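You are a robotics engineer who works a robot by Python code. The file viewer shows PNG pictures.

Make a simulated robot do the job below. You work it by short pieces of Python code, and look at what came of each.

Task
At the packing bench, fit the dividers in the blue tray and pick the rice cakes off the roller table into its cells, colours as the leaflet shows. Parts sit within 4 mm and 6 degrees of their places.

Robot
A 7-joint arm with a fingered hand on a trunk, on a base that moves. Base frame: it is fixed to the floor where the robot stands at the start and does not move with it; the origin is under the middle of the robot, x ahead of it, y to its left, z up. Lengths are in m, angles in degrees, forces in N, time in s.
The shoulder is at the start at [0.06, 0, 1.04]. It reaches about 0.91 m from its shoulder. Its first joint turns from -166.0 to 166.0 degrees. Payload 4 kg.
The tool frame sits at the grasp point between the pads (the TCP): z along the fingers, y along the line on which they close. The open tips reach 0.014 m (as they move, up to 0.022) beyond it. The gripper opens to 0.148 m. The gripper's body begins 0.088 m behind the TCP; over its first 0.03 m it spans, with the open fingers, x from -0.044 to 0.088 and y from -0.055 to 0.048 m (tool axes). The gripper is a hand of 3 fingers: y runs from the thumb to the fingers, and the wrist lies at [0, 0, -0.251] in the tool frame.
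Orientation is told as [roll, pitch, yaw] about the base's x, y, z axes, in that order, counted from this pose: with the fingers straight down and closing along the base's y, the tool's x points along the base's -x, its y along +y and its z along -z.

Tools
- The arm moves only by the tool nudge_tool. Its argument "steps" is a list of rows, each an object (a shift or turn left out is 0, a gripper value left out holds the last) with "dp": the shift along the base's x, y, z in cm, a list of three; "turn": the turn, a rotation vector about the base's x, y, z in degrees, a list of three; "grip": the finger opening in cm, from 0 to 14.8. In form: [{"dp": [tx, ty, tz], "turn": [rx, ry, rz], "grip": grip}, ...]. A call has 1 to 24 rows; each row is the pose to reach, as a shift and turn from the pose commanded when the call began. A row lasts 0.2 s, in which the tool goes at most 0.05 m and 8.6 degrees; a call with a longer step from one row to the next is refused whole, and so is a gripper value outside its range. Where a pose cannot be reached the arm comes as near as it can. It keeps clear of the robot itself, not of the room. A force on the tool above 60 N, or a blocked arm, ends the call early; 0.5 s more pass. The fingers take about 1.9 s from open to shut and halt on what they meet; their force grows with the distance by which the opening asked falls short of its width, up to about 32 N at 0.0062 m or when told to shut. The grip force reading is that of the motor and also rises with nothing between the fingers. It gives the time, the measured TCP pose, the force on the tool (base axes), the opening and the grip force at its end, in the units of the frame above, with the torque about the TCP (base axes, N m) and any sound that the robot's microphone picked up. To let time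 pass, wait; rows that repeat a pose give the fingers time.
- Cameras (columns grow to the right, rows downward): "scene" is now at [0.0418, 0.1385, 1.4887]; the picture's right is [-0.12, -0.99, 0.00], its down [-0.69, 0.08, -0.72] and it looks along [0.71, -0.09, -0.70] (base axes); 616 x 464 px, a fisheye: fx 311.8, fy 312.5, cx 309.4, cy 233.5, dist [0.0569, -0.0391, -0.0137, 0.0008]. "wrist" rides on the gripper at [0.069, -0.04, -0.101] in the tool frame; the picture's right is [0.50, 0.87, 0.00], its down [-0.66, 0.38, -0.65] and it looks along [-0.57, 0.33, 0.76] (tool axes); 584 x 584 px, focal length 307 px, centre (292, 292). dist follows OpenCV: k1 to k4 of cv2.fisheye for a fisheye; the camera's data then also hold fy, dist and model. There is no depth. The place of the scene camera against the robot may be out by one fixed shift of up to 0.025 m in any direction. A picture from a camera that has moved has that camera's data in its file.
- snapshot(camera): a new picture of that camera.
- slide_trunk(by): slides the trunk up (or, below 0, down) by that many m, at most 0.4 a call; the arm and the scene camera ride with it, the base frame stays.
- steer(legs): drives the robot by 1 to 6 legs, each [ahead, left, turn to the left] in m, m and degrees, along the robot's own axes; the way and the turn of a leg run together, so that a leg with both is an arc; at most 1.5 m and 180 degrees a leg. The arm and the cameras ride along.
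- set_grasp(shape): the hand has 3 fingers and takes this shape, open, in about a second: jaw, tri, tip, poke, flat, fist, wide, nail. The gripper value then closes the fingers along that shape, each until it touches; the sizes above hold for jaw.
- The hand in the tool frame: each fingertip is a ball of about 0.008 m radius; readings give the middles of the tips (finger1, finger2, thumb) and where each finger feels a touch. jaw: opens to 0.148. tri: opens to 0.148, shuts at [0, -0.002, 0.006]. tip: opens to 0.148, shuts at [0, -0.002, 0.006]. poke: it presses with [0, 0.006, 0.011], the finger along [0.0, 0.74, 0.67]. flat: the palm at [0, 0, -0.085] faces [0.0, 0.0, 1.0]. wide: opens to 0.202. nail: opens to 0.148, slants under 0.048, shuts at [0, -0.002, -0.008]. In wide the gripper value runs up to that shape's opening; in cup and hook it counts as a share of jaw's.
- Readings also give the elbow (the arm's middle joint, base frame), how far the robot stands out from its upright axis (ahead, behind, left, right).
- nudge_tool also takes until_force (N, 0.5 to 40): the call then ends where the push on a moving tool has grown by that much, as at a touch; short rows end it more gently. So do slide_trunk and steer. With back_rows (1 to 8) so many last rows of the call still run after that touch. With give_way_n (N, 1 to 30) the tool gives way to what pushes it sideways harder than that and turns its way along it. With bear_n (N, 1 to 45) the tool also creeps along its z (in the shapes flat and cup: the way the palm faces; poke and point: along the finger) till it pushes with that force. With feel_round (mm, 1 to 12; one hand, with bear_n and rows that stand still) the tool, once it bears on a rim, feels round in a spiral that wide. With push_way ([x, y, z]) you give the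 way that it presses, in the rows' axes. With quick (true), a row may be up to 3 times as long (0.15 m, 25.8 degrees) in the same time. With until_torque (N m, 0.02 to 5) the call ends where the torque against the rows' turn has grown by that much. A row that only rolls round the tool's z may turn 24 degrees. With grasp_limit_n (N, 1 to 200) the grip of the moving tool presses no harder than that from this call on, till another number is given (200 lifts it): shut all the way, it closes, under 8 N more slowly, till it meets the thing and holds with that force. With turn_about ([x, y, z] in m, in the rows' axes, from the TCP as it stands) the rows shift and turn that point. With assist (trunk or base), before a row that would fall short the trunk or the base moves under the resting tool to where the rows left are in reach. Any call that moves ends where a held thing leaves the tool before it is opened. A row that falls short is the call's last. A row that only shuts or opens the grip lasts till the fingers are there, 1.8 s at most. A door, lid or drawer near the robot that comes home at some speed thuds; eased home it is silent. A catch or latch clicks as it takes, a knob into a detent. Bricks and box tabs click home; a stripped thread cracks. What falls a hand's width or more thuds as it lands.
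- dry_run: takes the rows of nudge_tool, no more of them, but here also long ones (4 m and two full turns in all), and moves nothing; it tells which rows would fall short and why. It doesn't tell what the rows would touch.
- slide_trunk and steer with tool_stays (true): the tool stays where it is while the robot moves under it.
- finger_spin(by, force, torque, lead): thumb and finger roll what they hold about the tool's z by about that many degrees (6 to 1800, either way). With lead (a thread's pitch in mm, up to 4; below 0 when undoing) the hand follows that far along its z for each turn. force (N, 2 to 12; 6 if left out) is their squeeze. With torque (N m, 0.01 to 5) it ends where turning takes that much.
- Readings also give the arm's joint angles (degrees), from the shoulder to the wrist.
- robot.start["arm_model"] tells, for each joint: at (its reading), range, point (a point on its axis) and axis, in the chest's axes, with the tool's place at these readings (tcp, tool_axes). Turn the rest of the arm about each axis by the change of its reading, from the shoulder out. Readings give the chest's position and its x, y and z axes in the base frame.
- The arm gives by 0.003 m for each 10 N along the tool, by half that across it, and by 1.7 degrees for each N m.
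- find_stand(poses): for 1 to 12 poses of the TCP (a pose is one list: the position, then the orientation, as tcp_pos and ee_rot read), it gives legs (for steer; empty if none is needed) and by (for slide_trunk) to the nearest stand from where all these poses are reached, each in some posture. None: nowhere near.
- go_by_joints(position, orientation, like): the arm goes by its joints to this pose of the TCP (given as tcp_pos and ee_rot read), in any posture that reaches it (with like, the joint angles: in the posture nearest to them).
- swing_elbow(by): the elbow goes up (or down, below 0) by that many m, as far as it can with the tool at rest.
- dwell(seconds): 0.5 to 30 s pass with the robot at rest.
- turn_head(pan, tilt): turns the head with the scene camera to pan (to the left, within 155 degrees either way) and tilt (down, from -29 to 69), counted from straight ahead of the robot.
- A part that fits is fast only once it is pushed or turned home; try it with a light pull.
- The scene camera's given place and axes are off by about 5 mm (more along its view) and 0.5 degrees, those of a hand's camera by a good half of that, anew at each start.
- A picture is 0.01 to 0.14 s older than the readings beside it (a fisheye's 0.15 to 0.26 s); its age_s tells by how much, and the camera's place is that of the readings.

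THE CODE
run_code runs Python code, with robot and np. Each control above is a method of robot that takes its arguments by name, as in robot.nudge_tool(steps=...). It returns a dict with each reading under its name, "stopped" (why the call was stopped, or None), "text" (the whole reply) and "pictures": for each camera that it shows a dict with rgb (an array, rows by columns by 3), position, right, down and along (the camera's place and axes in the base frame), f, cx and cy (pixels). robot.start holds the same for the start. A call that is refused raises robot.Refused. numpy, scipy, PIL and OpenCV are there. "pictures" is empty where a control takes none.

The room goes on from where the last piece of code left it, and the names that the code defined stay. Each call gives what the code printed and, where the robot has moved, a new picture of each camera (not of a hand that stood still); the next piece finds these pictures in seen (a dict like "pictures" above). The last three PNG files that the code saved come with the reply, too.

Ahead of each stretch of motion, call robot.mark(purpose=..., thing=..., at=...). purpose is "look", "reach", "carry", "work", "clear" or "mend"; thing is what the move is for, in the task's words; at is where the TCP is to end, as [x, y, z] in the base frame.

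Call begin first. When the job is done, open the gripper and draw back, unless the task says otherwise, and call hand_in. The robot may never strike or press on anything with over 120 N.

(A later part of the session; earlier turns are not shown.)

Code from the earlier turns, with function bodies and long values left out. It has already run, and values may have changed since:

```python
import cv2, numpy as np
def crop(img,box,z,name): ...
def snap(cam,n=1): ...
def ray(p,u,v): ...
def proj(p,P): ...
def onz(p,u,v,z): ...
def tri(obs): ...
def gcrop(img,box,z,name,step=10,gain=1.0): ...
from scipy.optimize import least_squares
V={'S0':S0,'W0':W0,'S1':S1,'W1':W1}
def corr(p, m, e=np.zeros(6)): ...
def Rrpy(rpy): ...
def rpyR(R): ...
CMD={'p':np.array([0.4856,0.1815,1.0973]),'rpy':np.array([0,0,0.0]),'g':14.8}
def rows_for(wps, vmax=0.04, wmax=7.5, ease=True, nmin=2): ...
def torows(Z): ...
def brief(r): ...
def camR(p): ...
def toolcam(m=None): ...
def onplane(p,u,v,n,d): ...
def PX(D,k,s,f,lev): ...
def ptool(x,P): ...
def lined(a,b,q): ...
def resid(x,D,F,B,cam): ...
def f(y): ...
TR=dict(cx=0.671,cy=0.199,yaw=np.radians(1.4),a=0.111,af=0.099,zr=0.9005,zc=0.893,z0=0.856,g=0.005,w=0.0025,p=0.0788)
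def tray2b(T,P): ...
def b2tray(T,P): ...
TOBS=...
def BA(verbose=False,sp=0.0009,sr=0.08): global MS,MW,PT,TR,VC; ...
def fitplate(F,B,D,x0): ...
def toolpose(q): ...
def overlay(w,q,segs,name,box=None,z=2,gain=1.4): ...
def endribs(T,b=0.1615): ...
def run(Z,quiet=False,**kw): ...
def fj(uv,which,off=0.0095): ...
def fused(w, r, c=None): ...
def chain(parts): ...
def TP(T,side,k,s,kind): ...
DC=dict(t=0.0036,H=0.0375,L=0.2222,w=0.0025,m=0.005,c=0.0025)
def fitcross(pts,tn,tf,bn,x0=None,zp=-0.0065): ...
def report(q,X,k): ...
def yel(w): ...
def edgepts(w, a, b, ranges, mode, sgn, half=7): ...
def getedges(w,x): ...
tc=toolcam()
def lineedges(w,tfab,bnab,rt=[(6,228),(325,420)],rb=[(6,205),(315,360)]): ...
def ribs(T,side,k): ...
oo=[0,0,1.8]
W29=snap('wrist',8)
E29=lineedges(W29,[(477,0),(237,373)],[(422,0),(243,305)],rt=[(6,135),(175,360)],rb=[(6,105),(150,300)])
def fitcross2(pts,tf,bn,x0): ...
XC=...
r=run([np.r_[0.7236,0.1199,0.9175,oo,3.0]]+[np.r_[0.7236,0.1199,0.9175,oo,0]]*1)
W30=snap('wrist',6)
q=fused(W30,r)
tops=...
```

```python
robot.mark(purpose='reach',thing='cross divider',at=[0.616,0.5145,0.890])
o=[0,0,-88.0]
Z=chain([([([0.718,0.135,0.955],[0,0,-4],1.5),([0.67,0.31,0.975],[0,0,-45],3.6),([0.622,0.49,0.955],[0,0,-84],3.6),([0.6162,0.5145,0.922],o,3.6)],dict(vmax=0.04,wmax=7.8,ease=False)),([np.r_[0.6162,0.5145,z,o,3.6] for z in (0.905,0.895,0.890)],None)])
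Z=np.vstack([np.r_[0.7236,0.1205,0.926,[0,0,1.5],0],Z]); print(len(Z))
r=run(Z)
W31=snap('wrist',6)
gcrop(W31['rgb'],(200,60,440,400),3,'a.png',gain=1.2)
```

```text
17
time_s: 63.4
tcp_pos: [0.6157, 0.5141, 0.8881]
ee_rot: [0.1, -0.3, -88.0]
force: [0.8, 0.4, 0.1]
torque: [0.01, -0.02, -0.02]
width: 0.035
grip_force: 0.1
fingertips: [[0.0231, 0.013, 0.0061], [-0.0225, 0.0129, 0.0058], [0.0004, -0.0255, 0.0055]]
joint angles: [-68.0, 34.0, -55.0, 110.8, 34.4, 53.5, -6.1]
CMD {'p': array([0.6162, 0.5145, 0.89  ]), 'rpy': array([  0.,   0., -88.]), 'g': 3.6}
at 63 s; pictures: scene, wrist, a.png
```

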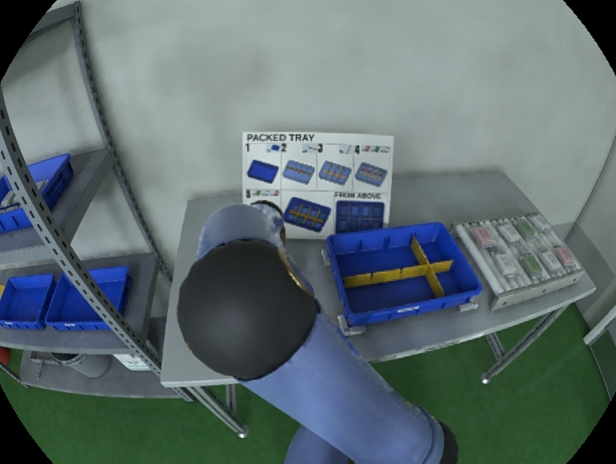

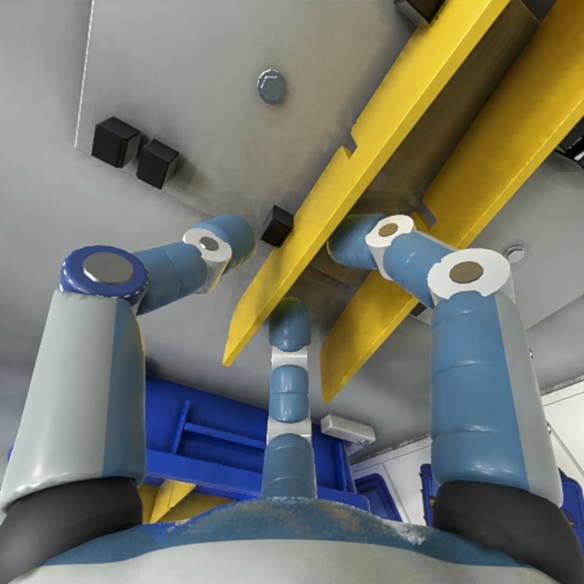

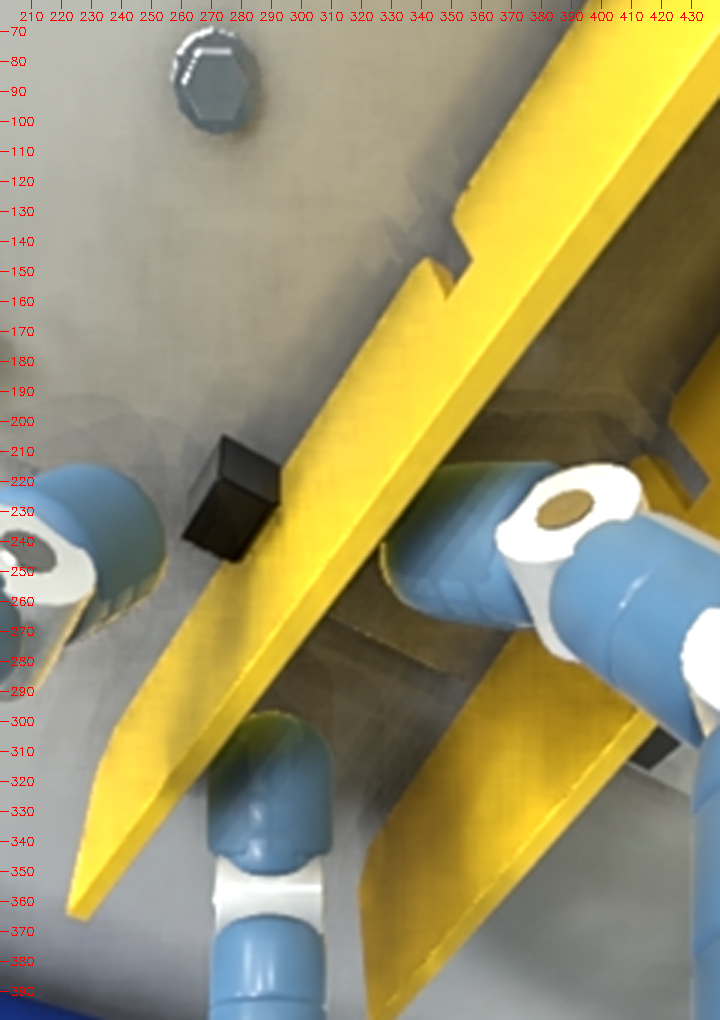

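```python
E31=lineedges(W31,[(510,0),(229,367)],[(395,60),(239,302)],rt=[(6,210),(320,360)],rb=[(35,120),(160,210),(255,298)])
P31={'en':(221.3,364),'ef':(229,366.3),'st+':(356.7,146),'st-':(348.5,160),'w':(350.3,132)}
XC=fitcross2(P31,E31[1],E31[2],np.r_[0.05,-0.003,-0.007,0,0,0])
print([ptool(XC,[x,0,-0.012]) for x in (-0.11,-0.05,0,0.11)])
print('post',[onplane(tc,*uv,[0,1,0],-0.0055) for uv in [(292.5,216),(292.5,229),(278.5,247)]])
```

```text
sil 41 0.14 | sil 32 0.1 | 
cross [51.2094 -2.9068 -8.3986] [0.7741 0.7312 0.0808] res 1.1
[array([-0.0586, -0.0032,  0.005 ]), array([ 0.0014, -0.0031,  0.0042]), array([ 0.0514, -0.0031,  0.0036]), array([ 0.1614, -0.0029,  0.0022])]
post [array([ 0.0113, -0.0055,  0.0318]), array([ 0.0114, -0.0055,  0.0194]), array([-0.0016, -0.0055,  0.0225])]
at 63 s; pictures: none, as the robot has not moved
```

```python
r=run([np.r_[CMD['p'],o,0]]*2,grasp_limit_n=17)
robot.mark(purpose='carry',thing='cross divider',at=[0.7175,0.201,0.887])
if r['width']>0.002 and np.abs(r['force']).max()<2.5:
    p0=CMD['p'].copy()
    r=run([np.r_[p0[0],p0[1],p0[2]+dz,o,0] for dz in (0.003,0.009,0.018,0.030,0.042,0.05)])
    W32=snap('wrist',6)
```

```text
time_s: 65.1
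tcp_pos: [0.6158, 0.5143, 0.8885]
ee_rot: [0.1, -0.2, -88.0]
force: [0.2, 0.0, 0.1]
mean force: [-0.23, 0.04, 0.08]
torque: [-0.01, -0.01, 0.01]
width: 0.0027
grip_force: 16.9
fingertips: [[0.0063, 0.0054, 0.0067], [-0.0093, 0.0058, 0.0049], [0.0, -0.0116, 0.0071]]
touch: [[0.0049, -0.0005, 0.0064], [-0.0087, -0.0007, 0.0043], [0.0006, -0.0048, 0.0068]]
joint angles: [-68.0, 33.9, -55.0, 110.8, 34.4, 53.5, -6.1]
CMD {'p': array([0.6162, 0.5145, 0.89  ]), 'rpy': array([  0.,   0., -88.]), 'g': 0.0}
time_s: 66.8
tcp_pos: [0.6164, 0.513, 0.938]
ee_rot: [0.1, -0.2, -88.0]
force: [-0.2, -0.3, -0.3]
torque: [0.03, -0.03, 0.01]
width: 0.0032
grip_force: 17.5
fingertips: [[0.0042, 0.0051, 0.0044], [-0.0065, 0.0053, 0.004], [-0.001, -0.0094, 0.0065]]
touch: [[0.0016, 0.0024, 0.0046], -, [-0.0004, -0.0036, 0.0061]]
joint angles: [-71.9, 29.7, -60.1, 107.5, 29.4, 60.2, -2.4]
CMD {'p': array([0.6162, 0.5145, 0.94  ]), 'rpy': array([  0.,   0., -88.]), 'g': 0.0}
at 67 s; pictures: scene, wrist
```

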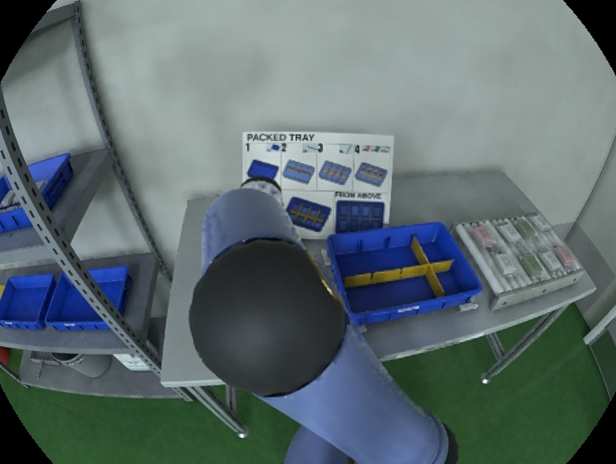

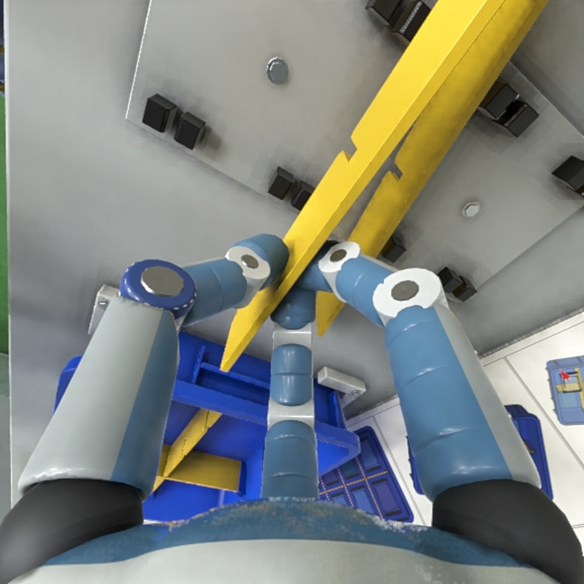

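```python
def refine(w,x0,pts,rt=[(6,228),(325,355)],rb=[(6,115),(165,225)]):
    t,H=DC['t'],DC['H']; ln=lambda y,z:proj(tc,ptool(x0,[[0.03,y,z],[-0.1,y,z]]))
    tf=edgepts(w,*ln(t/2,0),rt,'sil',1,7); bn=edgepts(w,*ln(-t/2,-H),rb,'sil',-1,7); print()
    return fitcross2(pts,tf,bn,x0)
gcrop(W32['rgb'],(325,115,385,180),12,'a.png',gain=1.2,step=5)
gcrop(W32['rgb'],(205,320,265,385),12,'b.png',gain=1.2,step=5)
XC=refine(W32,XC+np.r_[0,0,0.002,0,-0.05,0],{'en':(220.5,369.5),'ef':(228.5,372),'st+':(356.5,149),'st-':(348.5,162.5)},rt=[(200,228),(325,360)],rb=[(40,120),(170,225)])
print([ptool(XC,[x,0,-DC['H']]) for x in (-0.11,0,0.11)])
```

```text
sil 10 0.19 | sil 24 0.13 | 
cross [50.9541 -1.0869 -2.4196] [-0.6389 -4.0087  0.9896] res 2.1
[array([-0.0615, -0.0026,  0.0283]), array([ 0.0483, -0.0007,  0.036 ]), array([0.158 , 0.0013, 0.0437])]
at 67 s; pictures: a.png, b.png
```

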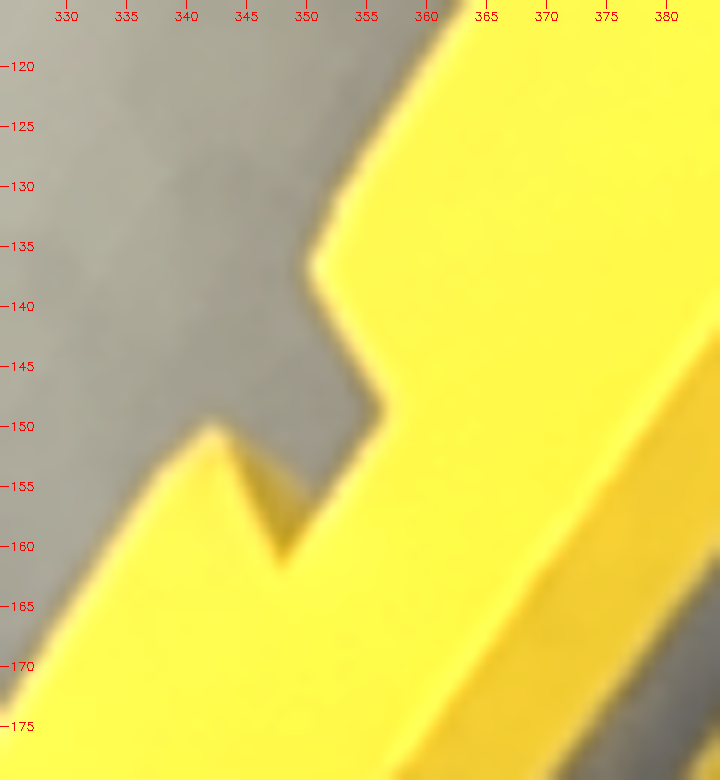

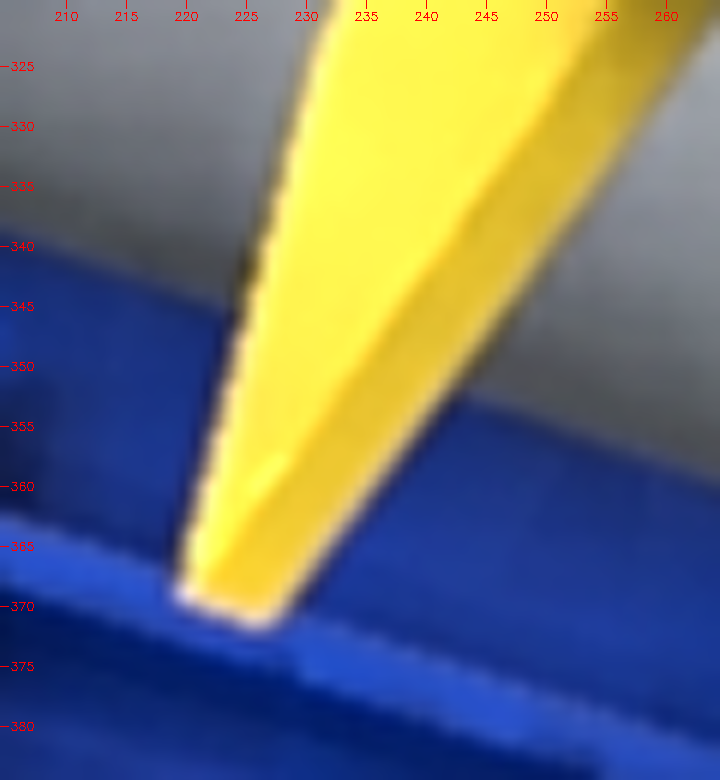

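```python
Z=rows_for([([0.617,0.512,0.968],[0,0,-87],0),([0.63,0.47,0.995],[0,0,-72],0),([0.68,0.31,1.0],[0,0,-25],0),([0.712,0.212,0.993],[0,0,-0.5],0),([0.7165,0.198,0.982],[0,0,2.8],0)],vmax=0.04,wmax=7.8)
print(len(Z)); r=run(Z)
W33=snap('wrist',8); V['W33']=W33; r33=r
gcrop(W33['rgb'],(310,100,400,190),9,'a.png',gain=1.5,step=5)
gcrop(W33['rgb'],(195,260,405,395),6,'b.png',gain=1.5)
```

```text
14
time_s: 70.1
tcp_pos: [0.716, 0.1963, 0.9808]
ee_rot: [-0.1, -0.2, 2.8]
force: [-0.1, -0.8, 1.0]
torque: [-0.03, -0.03, 0.02]
width: 0.0029
grip_force: 17.1
fingertips: [[0.0051, 0.0047, 0.0044], [-0.0065, 0.0053, 0.004], [-0.001, -0.0094, 0.0065]]
touch: [[0.0016, 0.0018, 0.0049], -, [0.0004, -0.0043, 0.0059]]
joint angles: [-12.2, 33.4, -41.8, 84.4, 23.0, 70.8, -125.4]
CMD {'p': array([0.7165, 0.198 , 0.982 ]), 'rpy': array([0. , 0. , 2.8]), 'g': 0.0}
at 70 s; pictures: scene, wrist, a.png, b.png
```

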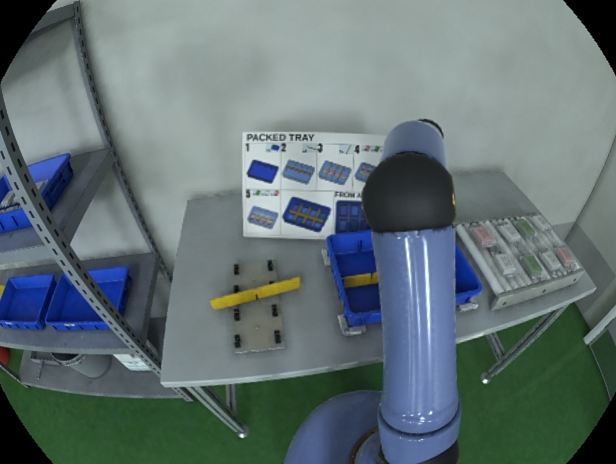

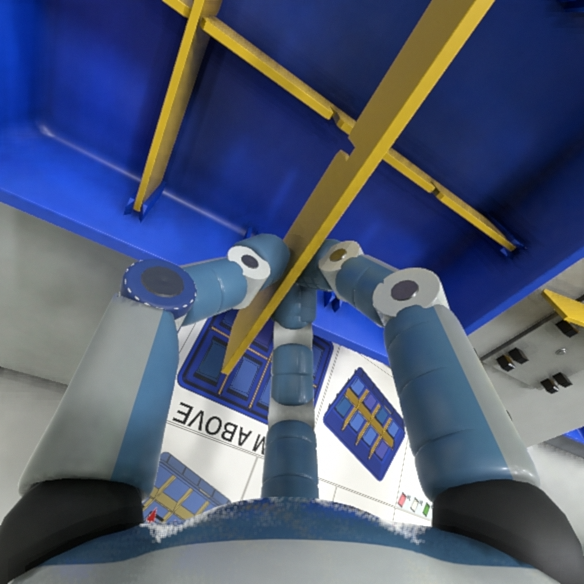

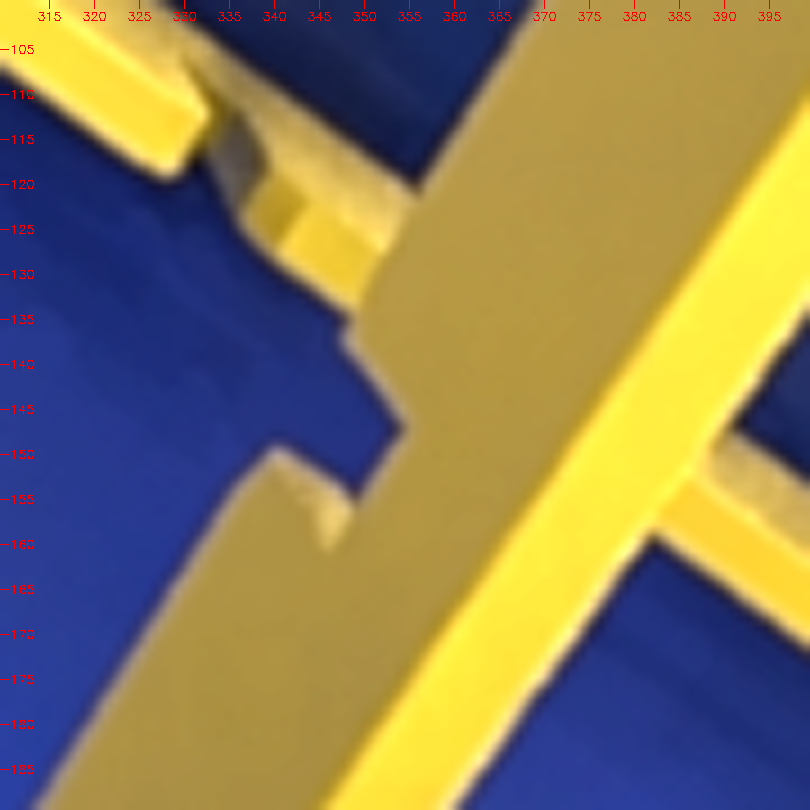

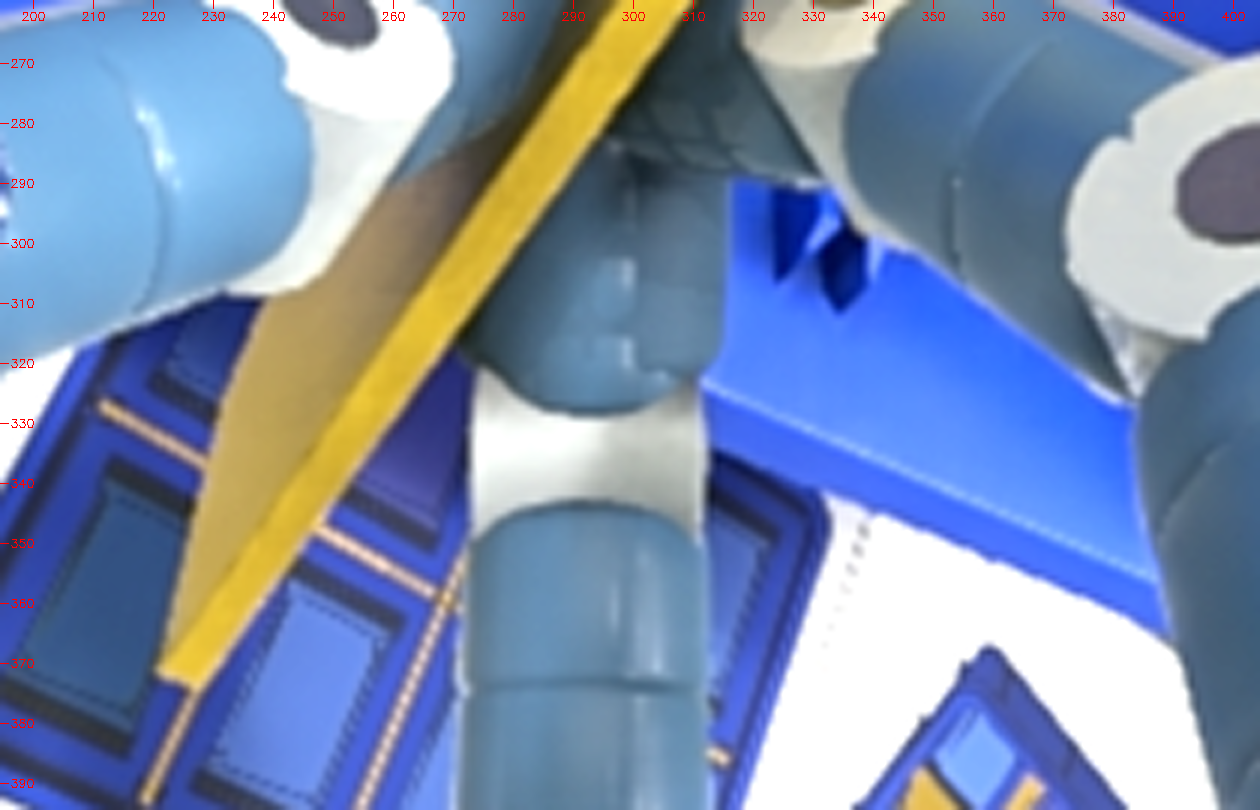

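```python
gcrop(W33['rgb'],(110,180,170,235),14,'a.png',gain=1.6,step=5)
gcrop(W33['rgb'],(485,220,545,275),14,'b.png',gain=2.0,step=5)
gcrop(W33['rgb'],(405,165,465,215),14,'c.png',gain=1.6,step=5)
XC=refine(W33,XC+np.r_[0,0,0,0,-0.02,0],{'en':(220.3,372),'ef':(228.5,374.5),'st+':(354.7,147),'st-':(346,161),'w':(347.3,137)},rt=[(6,140),(175,228),(325,345)],rb=[(6,112),(165,225)])
print([ptool(XC,[x,0,-DC['H']]) for x in (-0.11,0,0.11)])
```

```text
sil 36 0.07 | sil 28 0.05 | 
cross [51.4233 -3.1143 -5.4638] [-1.0928 -3.3589 -0.2973] res 1.8
[array([-0.0606, -0.0019,  0.0265]), array([ 0.0492, -0.0024,  0.033 ]), array([ 0.159 , -0.0029,  0.0394])]
at 70 s; pictures: a.png, b.png, c.png
```

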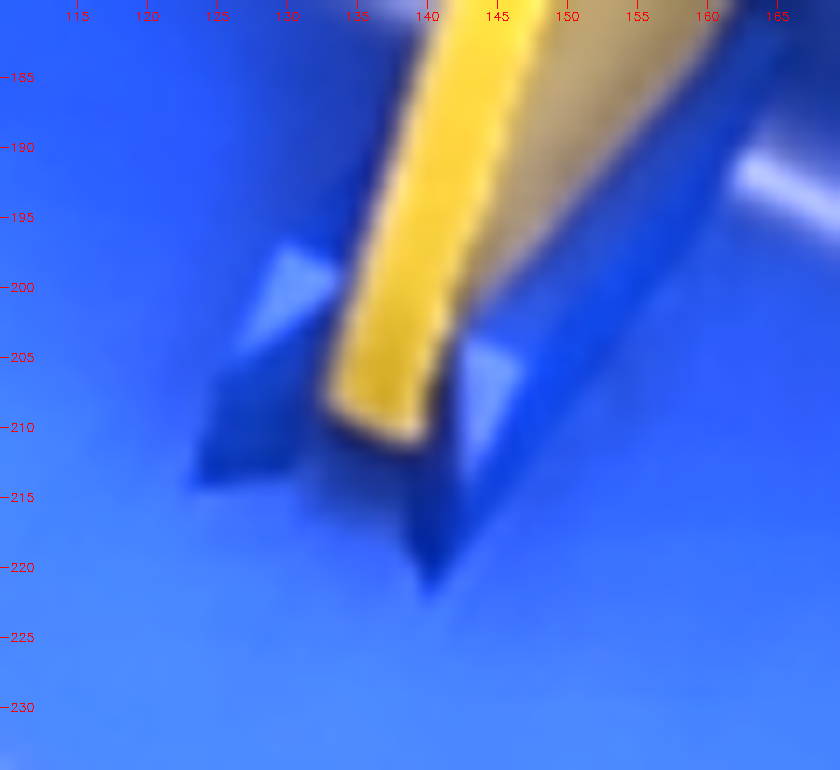

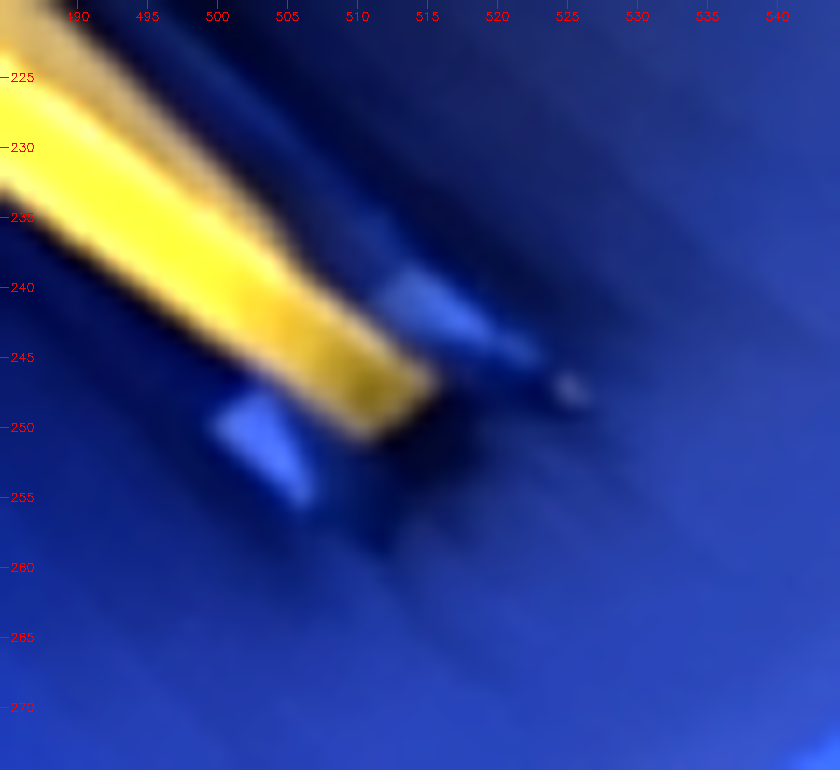

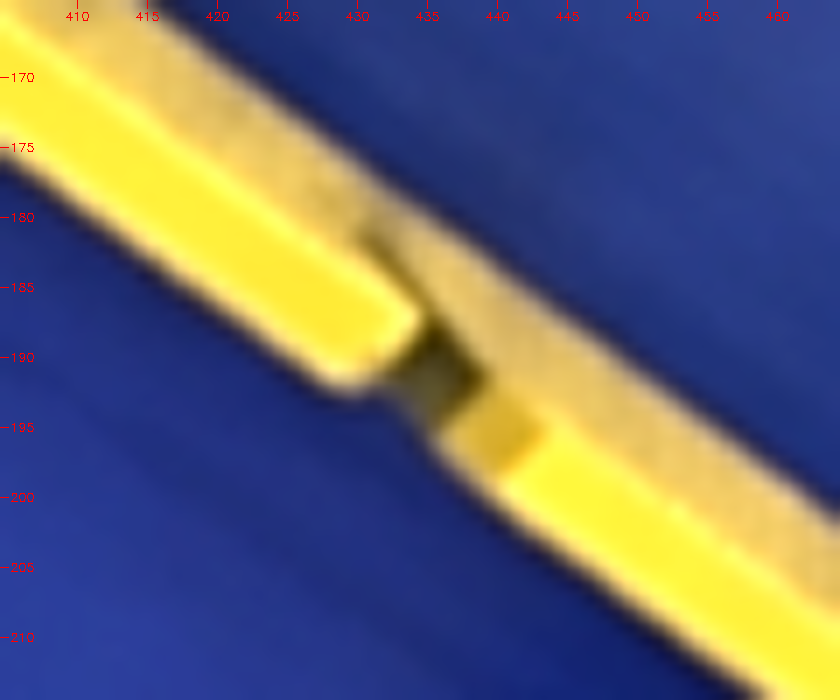

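```python
def localcam(w,obs,extra=None):
    P=np.array([TP(TR,*k) for k,_ in obs]); U=np.array([u for _,u in obs],float)
    f=lambda e:np.r_[((proj(corr(w,MW,e),P)-U)/0.5).ravel(),e[:3]/0.002,e[3:5]/np.radians(0.1),e[5]/np.radians(0.2)]
    r_=least_squares(f,np.zeros(6),x_scale=0.001,loss='soft_l1',f_scale=2); q=corr(w,MW,r_.x)
    print('cam',r_.x[:3]*1e3,np.degrees(r_.x[3:]),'res',np.round(proj(q,P)-U,1).tolist()); return q
TOBS['W33']=[((1,-1,-1,'wa'),(122.7,214.5)),((1,-1,-1,'co'),(129.7,196.7)),((1,-1,-1,'ci'),(134,199.3)),((1,-1,1,'wa'),(140,222.5)),((1,-1,1,'co'),(147,205.5)),((1,-1,1,'ci'),(142.7,203.3)),
((1,1,-1,'wa'),(324,307)),((1,1,1,'wa'),(334.3,312)),((2,0,1,'co'),(499.3,250)),((2,0,1,'ci'),(503,247)),((2,0,1,'fa'),(506.3,256)),((2,0,-1,'co'),(514,238.3)),((2,0,-1,'ci'),(510.5,241.3))]
q=localcam(W33,TOBS['W33']); report(q,XC,0)
print('slot',[b2tray(TR,onz(q,*uv,0.8935)) for uv in [(343.5,122.7),(340.3,127.5),(327.5,119.5),(443.5,195.3),(440,199),(428,192.7)]])
```

```text
cam [-1.3238  0.7992 -0.5452] [ 0.0511  0.0318 -0.2059] res [[0.4, -0.3], [-0.2, 0.4], [0.2, 0.0], [0.2, -0.3], [-0.2, -0.1], [-0.4, -0.1], [-0.3, 0.1], [0.1, 0.0], [0.4, -0.1], [0.4, -0.1], [0.2, -0.3], [-0.3, 0.3], [-0.6, 0.4]]
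tool [0.7157 0.1994 0.9806] [ 0.0827 -0.1708  2.7137]
[ 0.111  0.    -0.038] [-0.112  -0.0035  0.9407]
[ 0.     0.    -0.038] [-0.0011 -0.0013  0.9475]
[-0.111  0.    -0.038] [0.1097 0.001  0.9544]
[0 0 0] [-0.0035 -0.0021  0.9859]
slot [array([-0.0012,  0.0056,  0.8935]), array([0.0016, 0.0055, 0.8935]), array([ 0.0021, -0.0028,  0.8935]), array([-0.0014,  0.0849,  0.8935]), array([0.0015, 0.085 , 0.8935]), array([0.0025, 0.0753, 0.8935])]
at 70 s; pictures: none, as the robot has not moved
```

```python
o=[0,0,1.65]
Z=[np.r_[0.7178,0.1983,0.976,[0,0,2.1],0]]+[np.r_[0.7188,0.1985,z,o,0] for z in (0.966,0.956,0.948,0.942,0.937,0.933,0.930)]
r=run(Z)
W34=snap('wrist',8); V['W34']=W34
gcrop(W34['rgb'],(315,110,405,190),9,'a.png',gain=1.5,step=5)
gcrop(W34['rgb'],(195,290,385,395),7,'b.png',gain=1.5)
gcrop(W34['rgb'],(40,180,140,270),9,'c.png',gain=1.5)
```

```text
time_s: 72.1
tcp_pos: [0.7185, 0.1967, 0.9303]
ee_rot: [0.1, -0.1, 1.8]
force: [-0.6, -0.6, 0.2]
torque: [-0.02, -0.02, 0.04]
width: 0.0029
grip_force: 17.1
fingertips: [[0.0051, 0.0047, 0.0044], [-0.0065, 0.0053, 0.004], [-0.001, -0.0094, 0.0065]]
touch: [[0.0022, 0.0025, 0.0054], -, [-0.0003, -0.0046, 0.0057]]
joint angles: [-11.0, 36.7, -39.3, 88.4, 25.0, 63.8, -125.7]
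CMD {'p': array([0.7188, 0.1985, 0.93  ]), 'rpy': array([0.  , 0.  , 1.65]), 'g': 0.0}
at 72 s; pictures: scene, wrist, a.png, b.png, c.png
```

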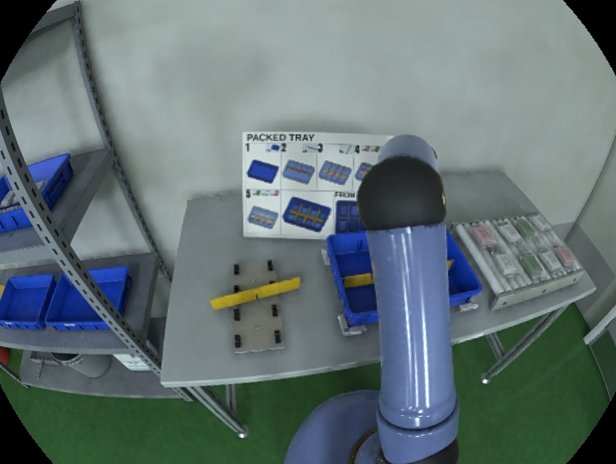

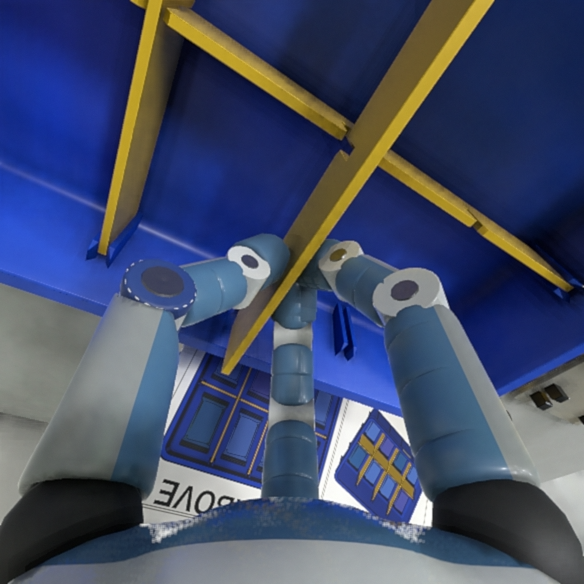

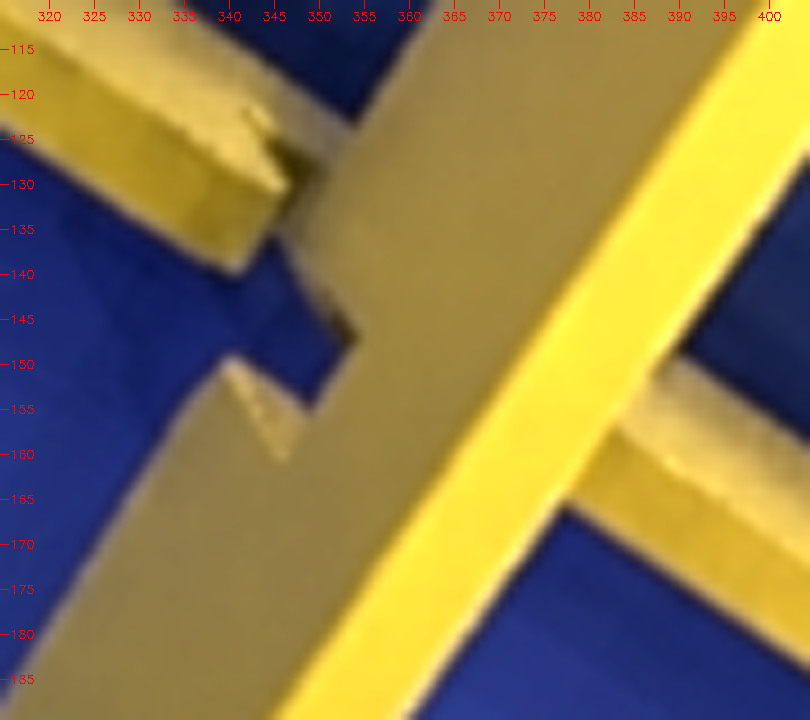

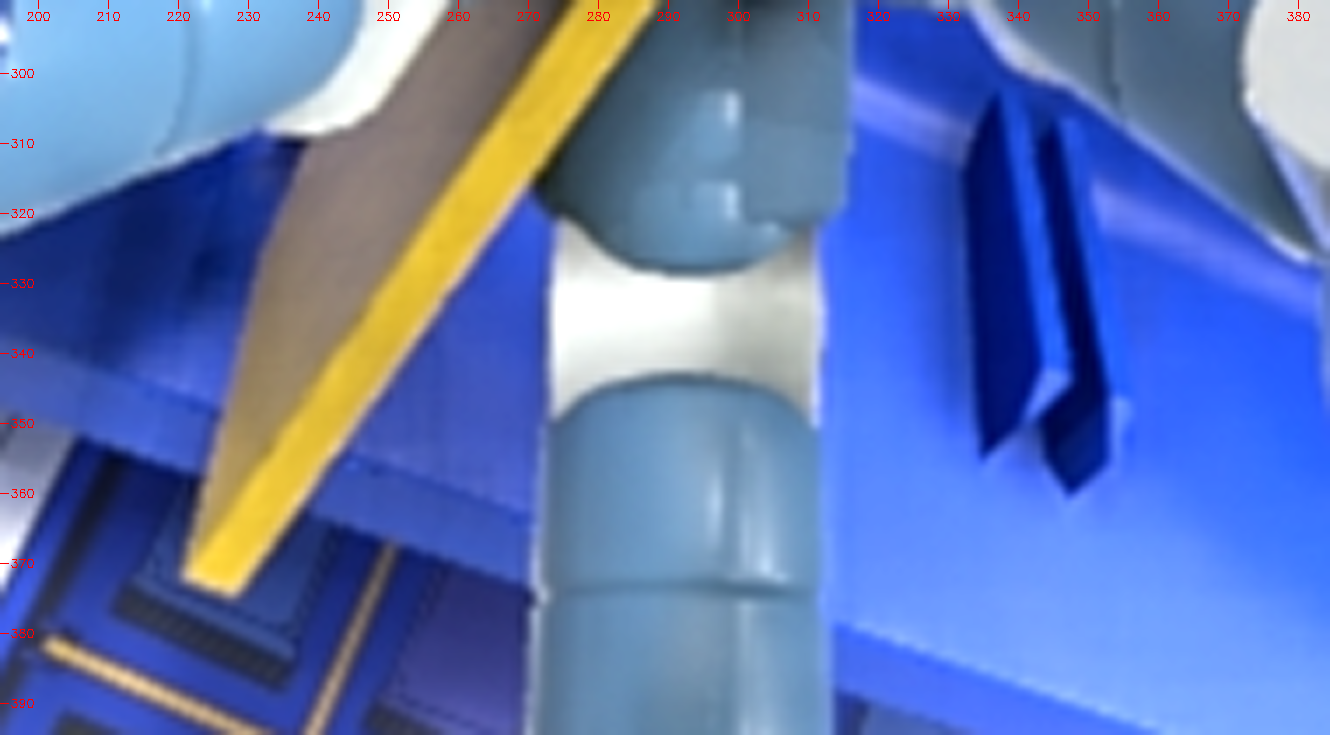

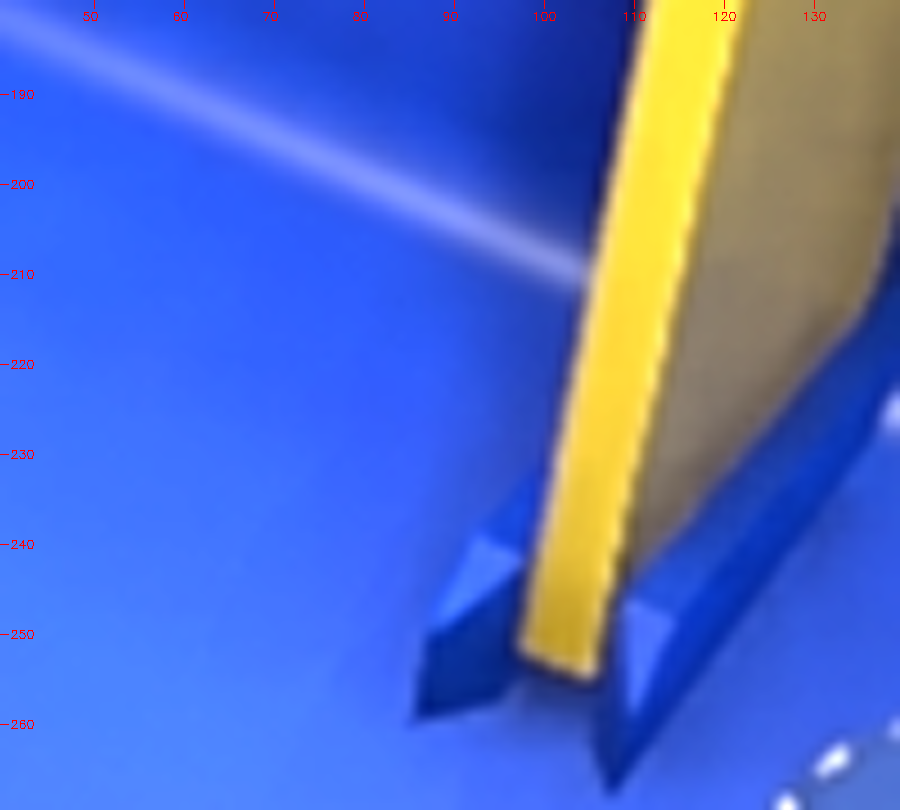

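```python
XC=refine(W34,XC,{'en':(220.3,372.3),'ef':(228.3,375),'st+':(354.5,147),'st-':(346,161),'w':(347,137)},rt=[(6,140),(180,228),(325,365)],rb=[(6,115),(165,225)])
TOBS['W34']=[((1,-1,-1,'wa'),(85,260)),((1,-1,-1,'co'),(93,238.5)),((1,-1,-1,'ci'),(98,242)),((1,-1,1,'wa'),(107.5,268.5)),((1,-1,1,'co'),(114.7,248.3)),((1,-1,1,'ci'),(109,245.7)),
((1,1,-1,'wa'),(334.7,355.5)),((1,1,1,'wa'),(347.3,360.7)),((1,1,-1,'co'),(343.5,342)),((1,1,-1,'ci'),(347.7,343.3)),((1,1,1,'ci'),(353,346))]
q=localcam(W34,TOBS['W34']); report(q,XC,0)
print('slot',[b2tray(TR,onz(q,*uv,0.891)) for uv in [(346.7,130.3),(341,140)]],[b2tray(TR,onz(q,*uv,0.8935)) for uv in [(383,157),(377.3,165.3)]])
```

```text
sil 38 0.07 | sil 29 0.07 | 
cross [51.4438 -3.1941 -5.5504] [-1.1595 -3.4465 -0.3338] res 1.6
cam [-1.2637 -0.0876 -0.5146] [ 0.0305  0.0189 -0.0717] res [[0.6, -0.3], [-0.8, 0.6], [0.3, -0.4], [0.2, -0.3], [-0.1, -0.0], [-0.3, 0.2], [-0.2, 0.3], [-0.2, -0.1], [0.4, 0.0], [-0.3, 0.2], [0.3, -0.1]]
tool [0.7182 0.1991 0.9294] [ 0.0577 -0.1487  1.624 ]
[ 0.111  0.    -0.038] [-0.1095 -0.001   0.8894]
[ 0.     0.    -0.038] [ 0.0014 -0.0008  0.8964]
[-0.111  0.    -0.038] [ 0.1123 -0.0005  0.9034]
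[0 0 0] [-0.001  -0.0016  0.9348]
slot [array([-0.0023, -0.0024,  0.891 ]), array([ 0.0019, -0.0023,  0.891 ])] [array([-0.0021,  0.0165,  0.8935]), array([0.0018, 0.0167, 0.8935])]
at 72 s; pictures: none, as the robot has not moved
```

```python
robot.mark(purpose='work',thing='cross divider',at=[0.719,0.199,0.886])
Z=[np.r_[0.7188,0.1991,z,[0,pp,1.65],0] for z,pp in zip(np.linspace(0.927,0.883,11),[0.2,0.8,1.5,2.2,2.8,3.2,3.2,3.2,3.2,3.2,3.2])]
r=run(Z,until_force=6)
W35=snap('wrist',6)
gcrop(W35['rgb'],(200,100,420,400),4,'a.png',gain=1.5)
```

```text
time_s: 75.1
tcp_pos: [0.7186, 0.1971, 0.8852]
ee_rot: [0.0, 3.0, 1.7]
force: [0.3, 0.0, 2.6]
torque: [0.01, -0.01, 0.0]
width: 0.0034
grip_force: 17.0
fingertips: [[0.0051, 0.0047, 0.0044], [-0.0065, 0.0053, 0.004], [-0.001, -0.0094, 0.0065]]
touch: [[0.0019, 0.0029, 0.0047], -, [-0.0002, -0.004, 0.006]]
joint angles: [-10.3, 42.5, -38.5, 87.7, 27.0, 62.4, -126.4]
stopped in row 11: the force on the tool changed by as much as was asked; the commanded pose now lies on the row's line, as far along as the tool got
CMD {'p': array([0.7188, 0.1991, 0.8852]), 'rpy': array([0.  , 3.2 , 1.65]), 'g': 0.0}
at 75 s; pictures: scene, wrist, a.png
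```

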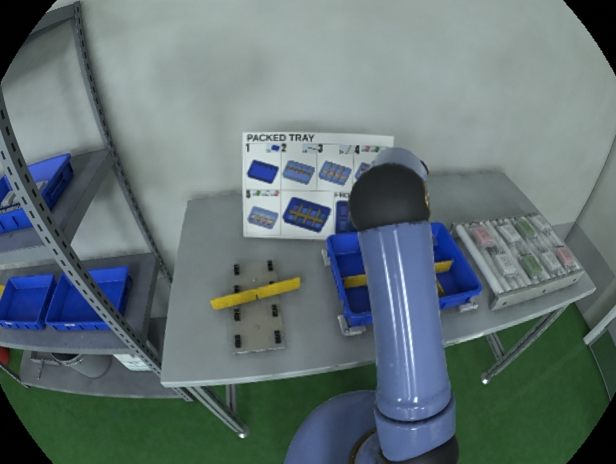

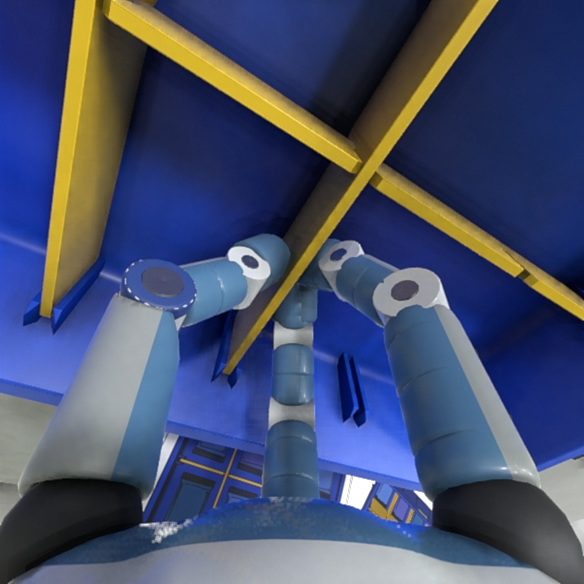

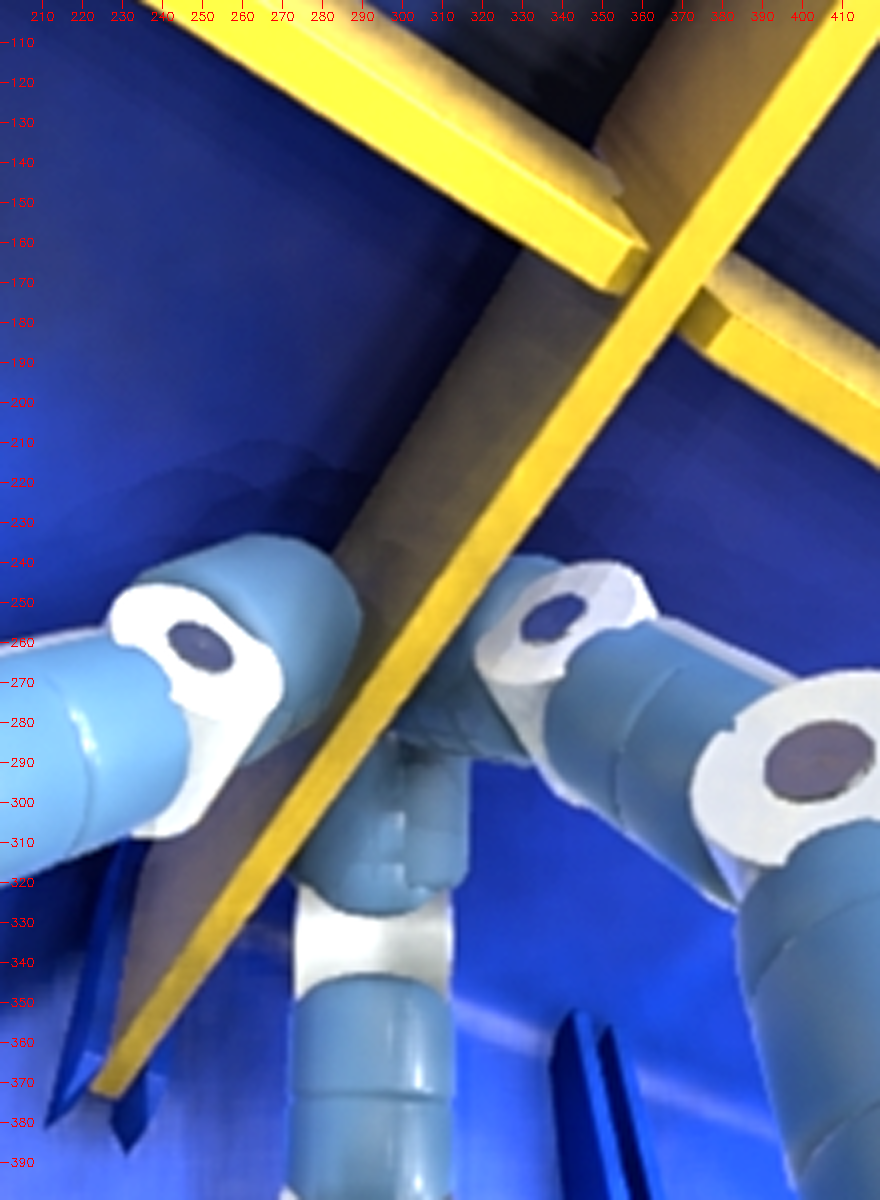

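```python
robot.mark(purpose='clear',thing='cross divider',at=[0.7188,0.199,0.92])
r=run([np.r_[CMD['p'],CMD['rpy'],2.6]])
robot.mark(purpose='reach',thing='cross divider',at=[0.6701,0.5122,0.890])
o=[0,0,-78.1]
Z=chain([([np.r_[0.7188,0.1991,0.893,[0,2.8,1.65],2.6],np.r_[0.7185,0.1995,0.912,[0,2,1.2],2.6]],None),([([0.716,0.212,0.952],[0,0.5,-5],3.0),([0.695,0.35,0.972],[0,0,-42],3.6),([0.673,0.495,0.952],[0,0,-74],3.6),([0.6701,0.5122,0.922],o,3.6)],dict(vmax=0.04,wmax=7.8,ease=False)),([np.r_[0.6701,0.5122,z,o,3.6] for z in (0.905,0.895,0.890)],None)])
print(len(Z)); r=run(Z)
W36=snap('wrist',6)
gcrop(W36['rgb'],(325,115,385,180),12,'a.png',gain=1.2,step=5)
gcrop(W36['rgb'],(205,320,265,385),12,'b.png',gain=1.2,step=5)
```

```text
time_s: 76.4
tcp_pos: [0.7191, 0.1982, 0.8851]
ee_rot: [0.0, 3.0, 1.7]
force: [-0.4, 0.1, 0.7]
mean force: [0.16, 0.19, 0.75]
torque: [-0.02, -0.03, -0.01]
width: 0.025
grip_force: 0.0
fingertips: [[0.0177, 0.0109, 0.0061], [-0.0185, 0.011, 0.0057], [0.0, -0.0208, 0.0057]]
joint angles: [-10.3, 42.5, -38.5, 87.8, 27.0, 62.4, -126.4]
CMD {'p': array([0.7188, 0.1991, 0.8852]), 'rpy': array([0.  , 3.2 , 1.65]), 'g': 2.6}
16
time_s: 80.0
tcp_pos: [0.6692, 0.5125, 0.8905]
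ee_rot: [-0.1, -0.1, -78.0]
force: [-0.3, -0.3, -0.3]
torque: [-0.01, 0.01, -0.02]
width: 0.0335
grip_force: 0.0
fingertips: [[0.022, 0.0128, 0.0059], [-0.0219, 0.0127, 0.0063], [-0.0004, -0.0265, 0.0079]]
joint angles: [-60.5, 41.5, -54.2, 99.3, 38.3, 59.8, -19.3]
CMD {'p': array([0.6701, 0.5122, 0.89  ]), 'rpy': array([  0. ,   0. , -78.1]), 'g': 3.6}
at 80 s; pictures: scene, wrist, a.png, b.png
```

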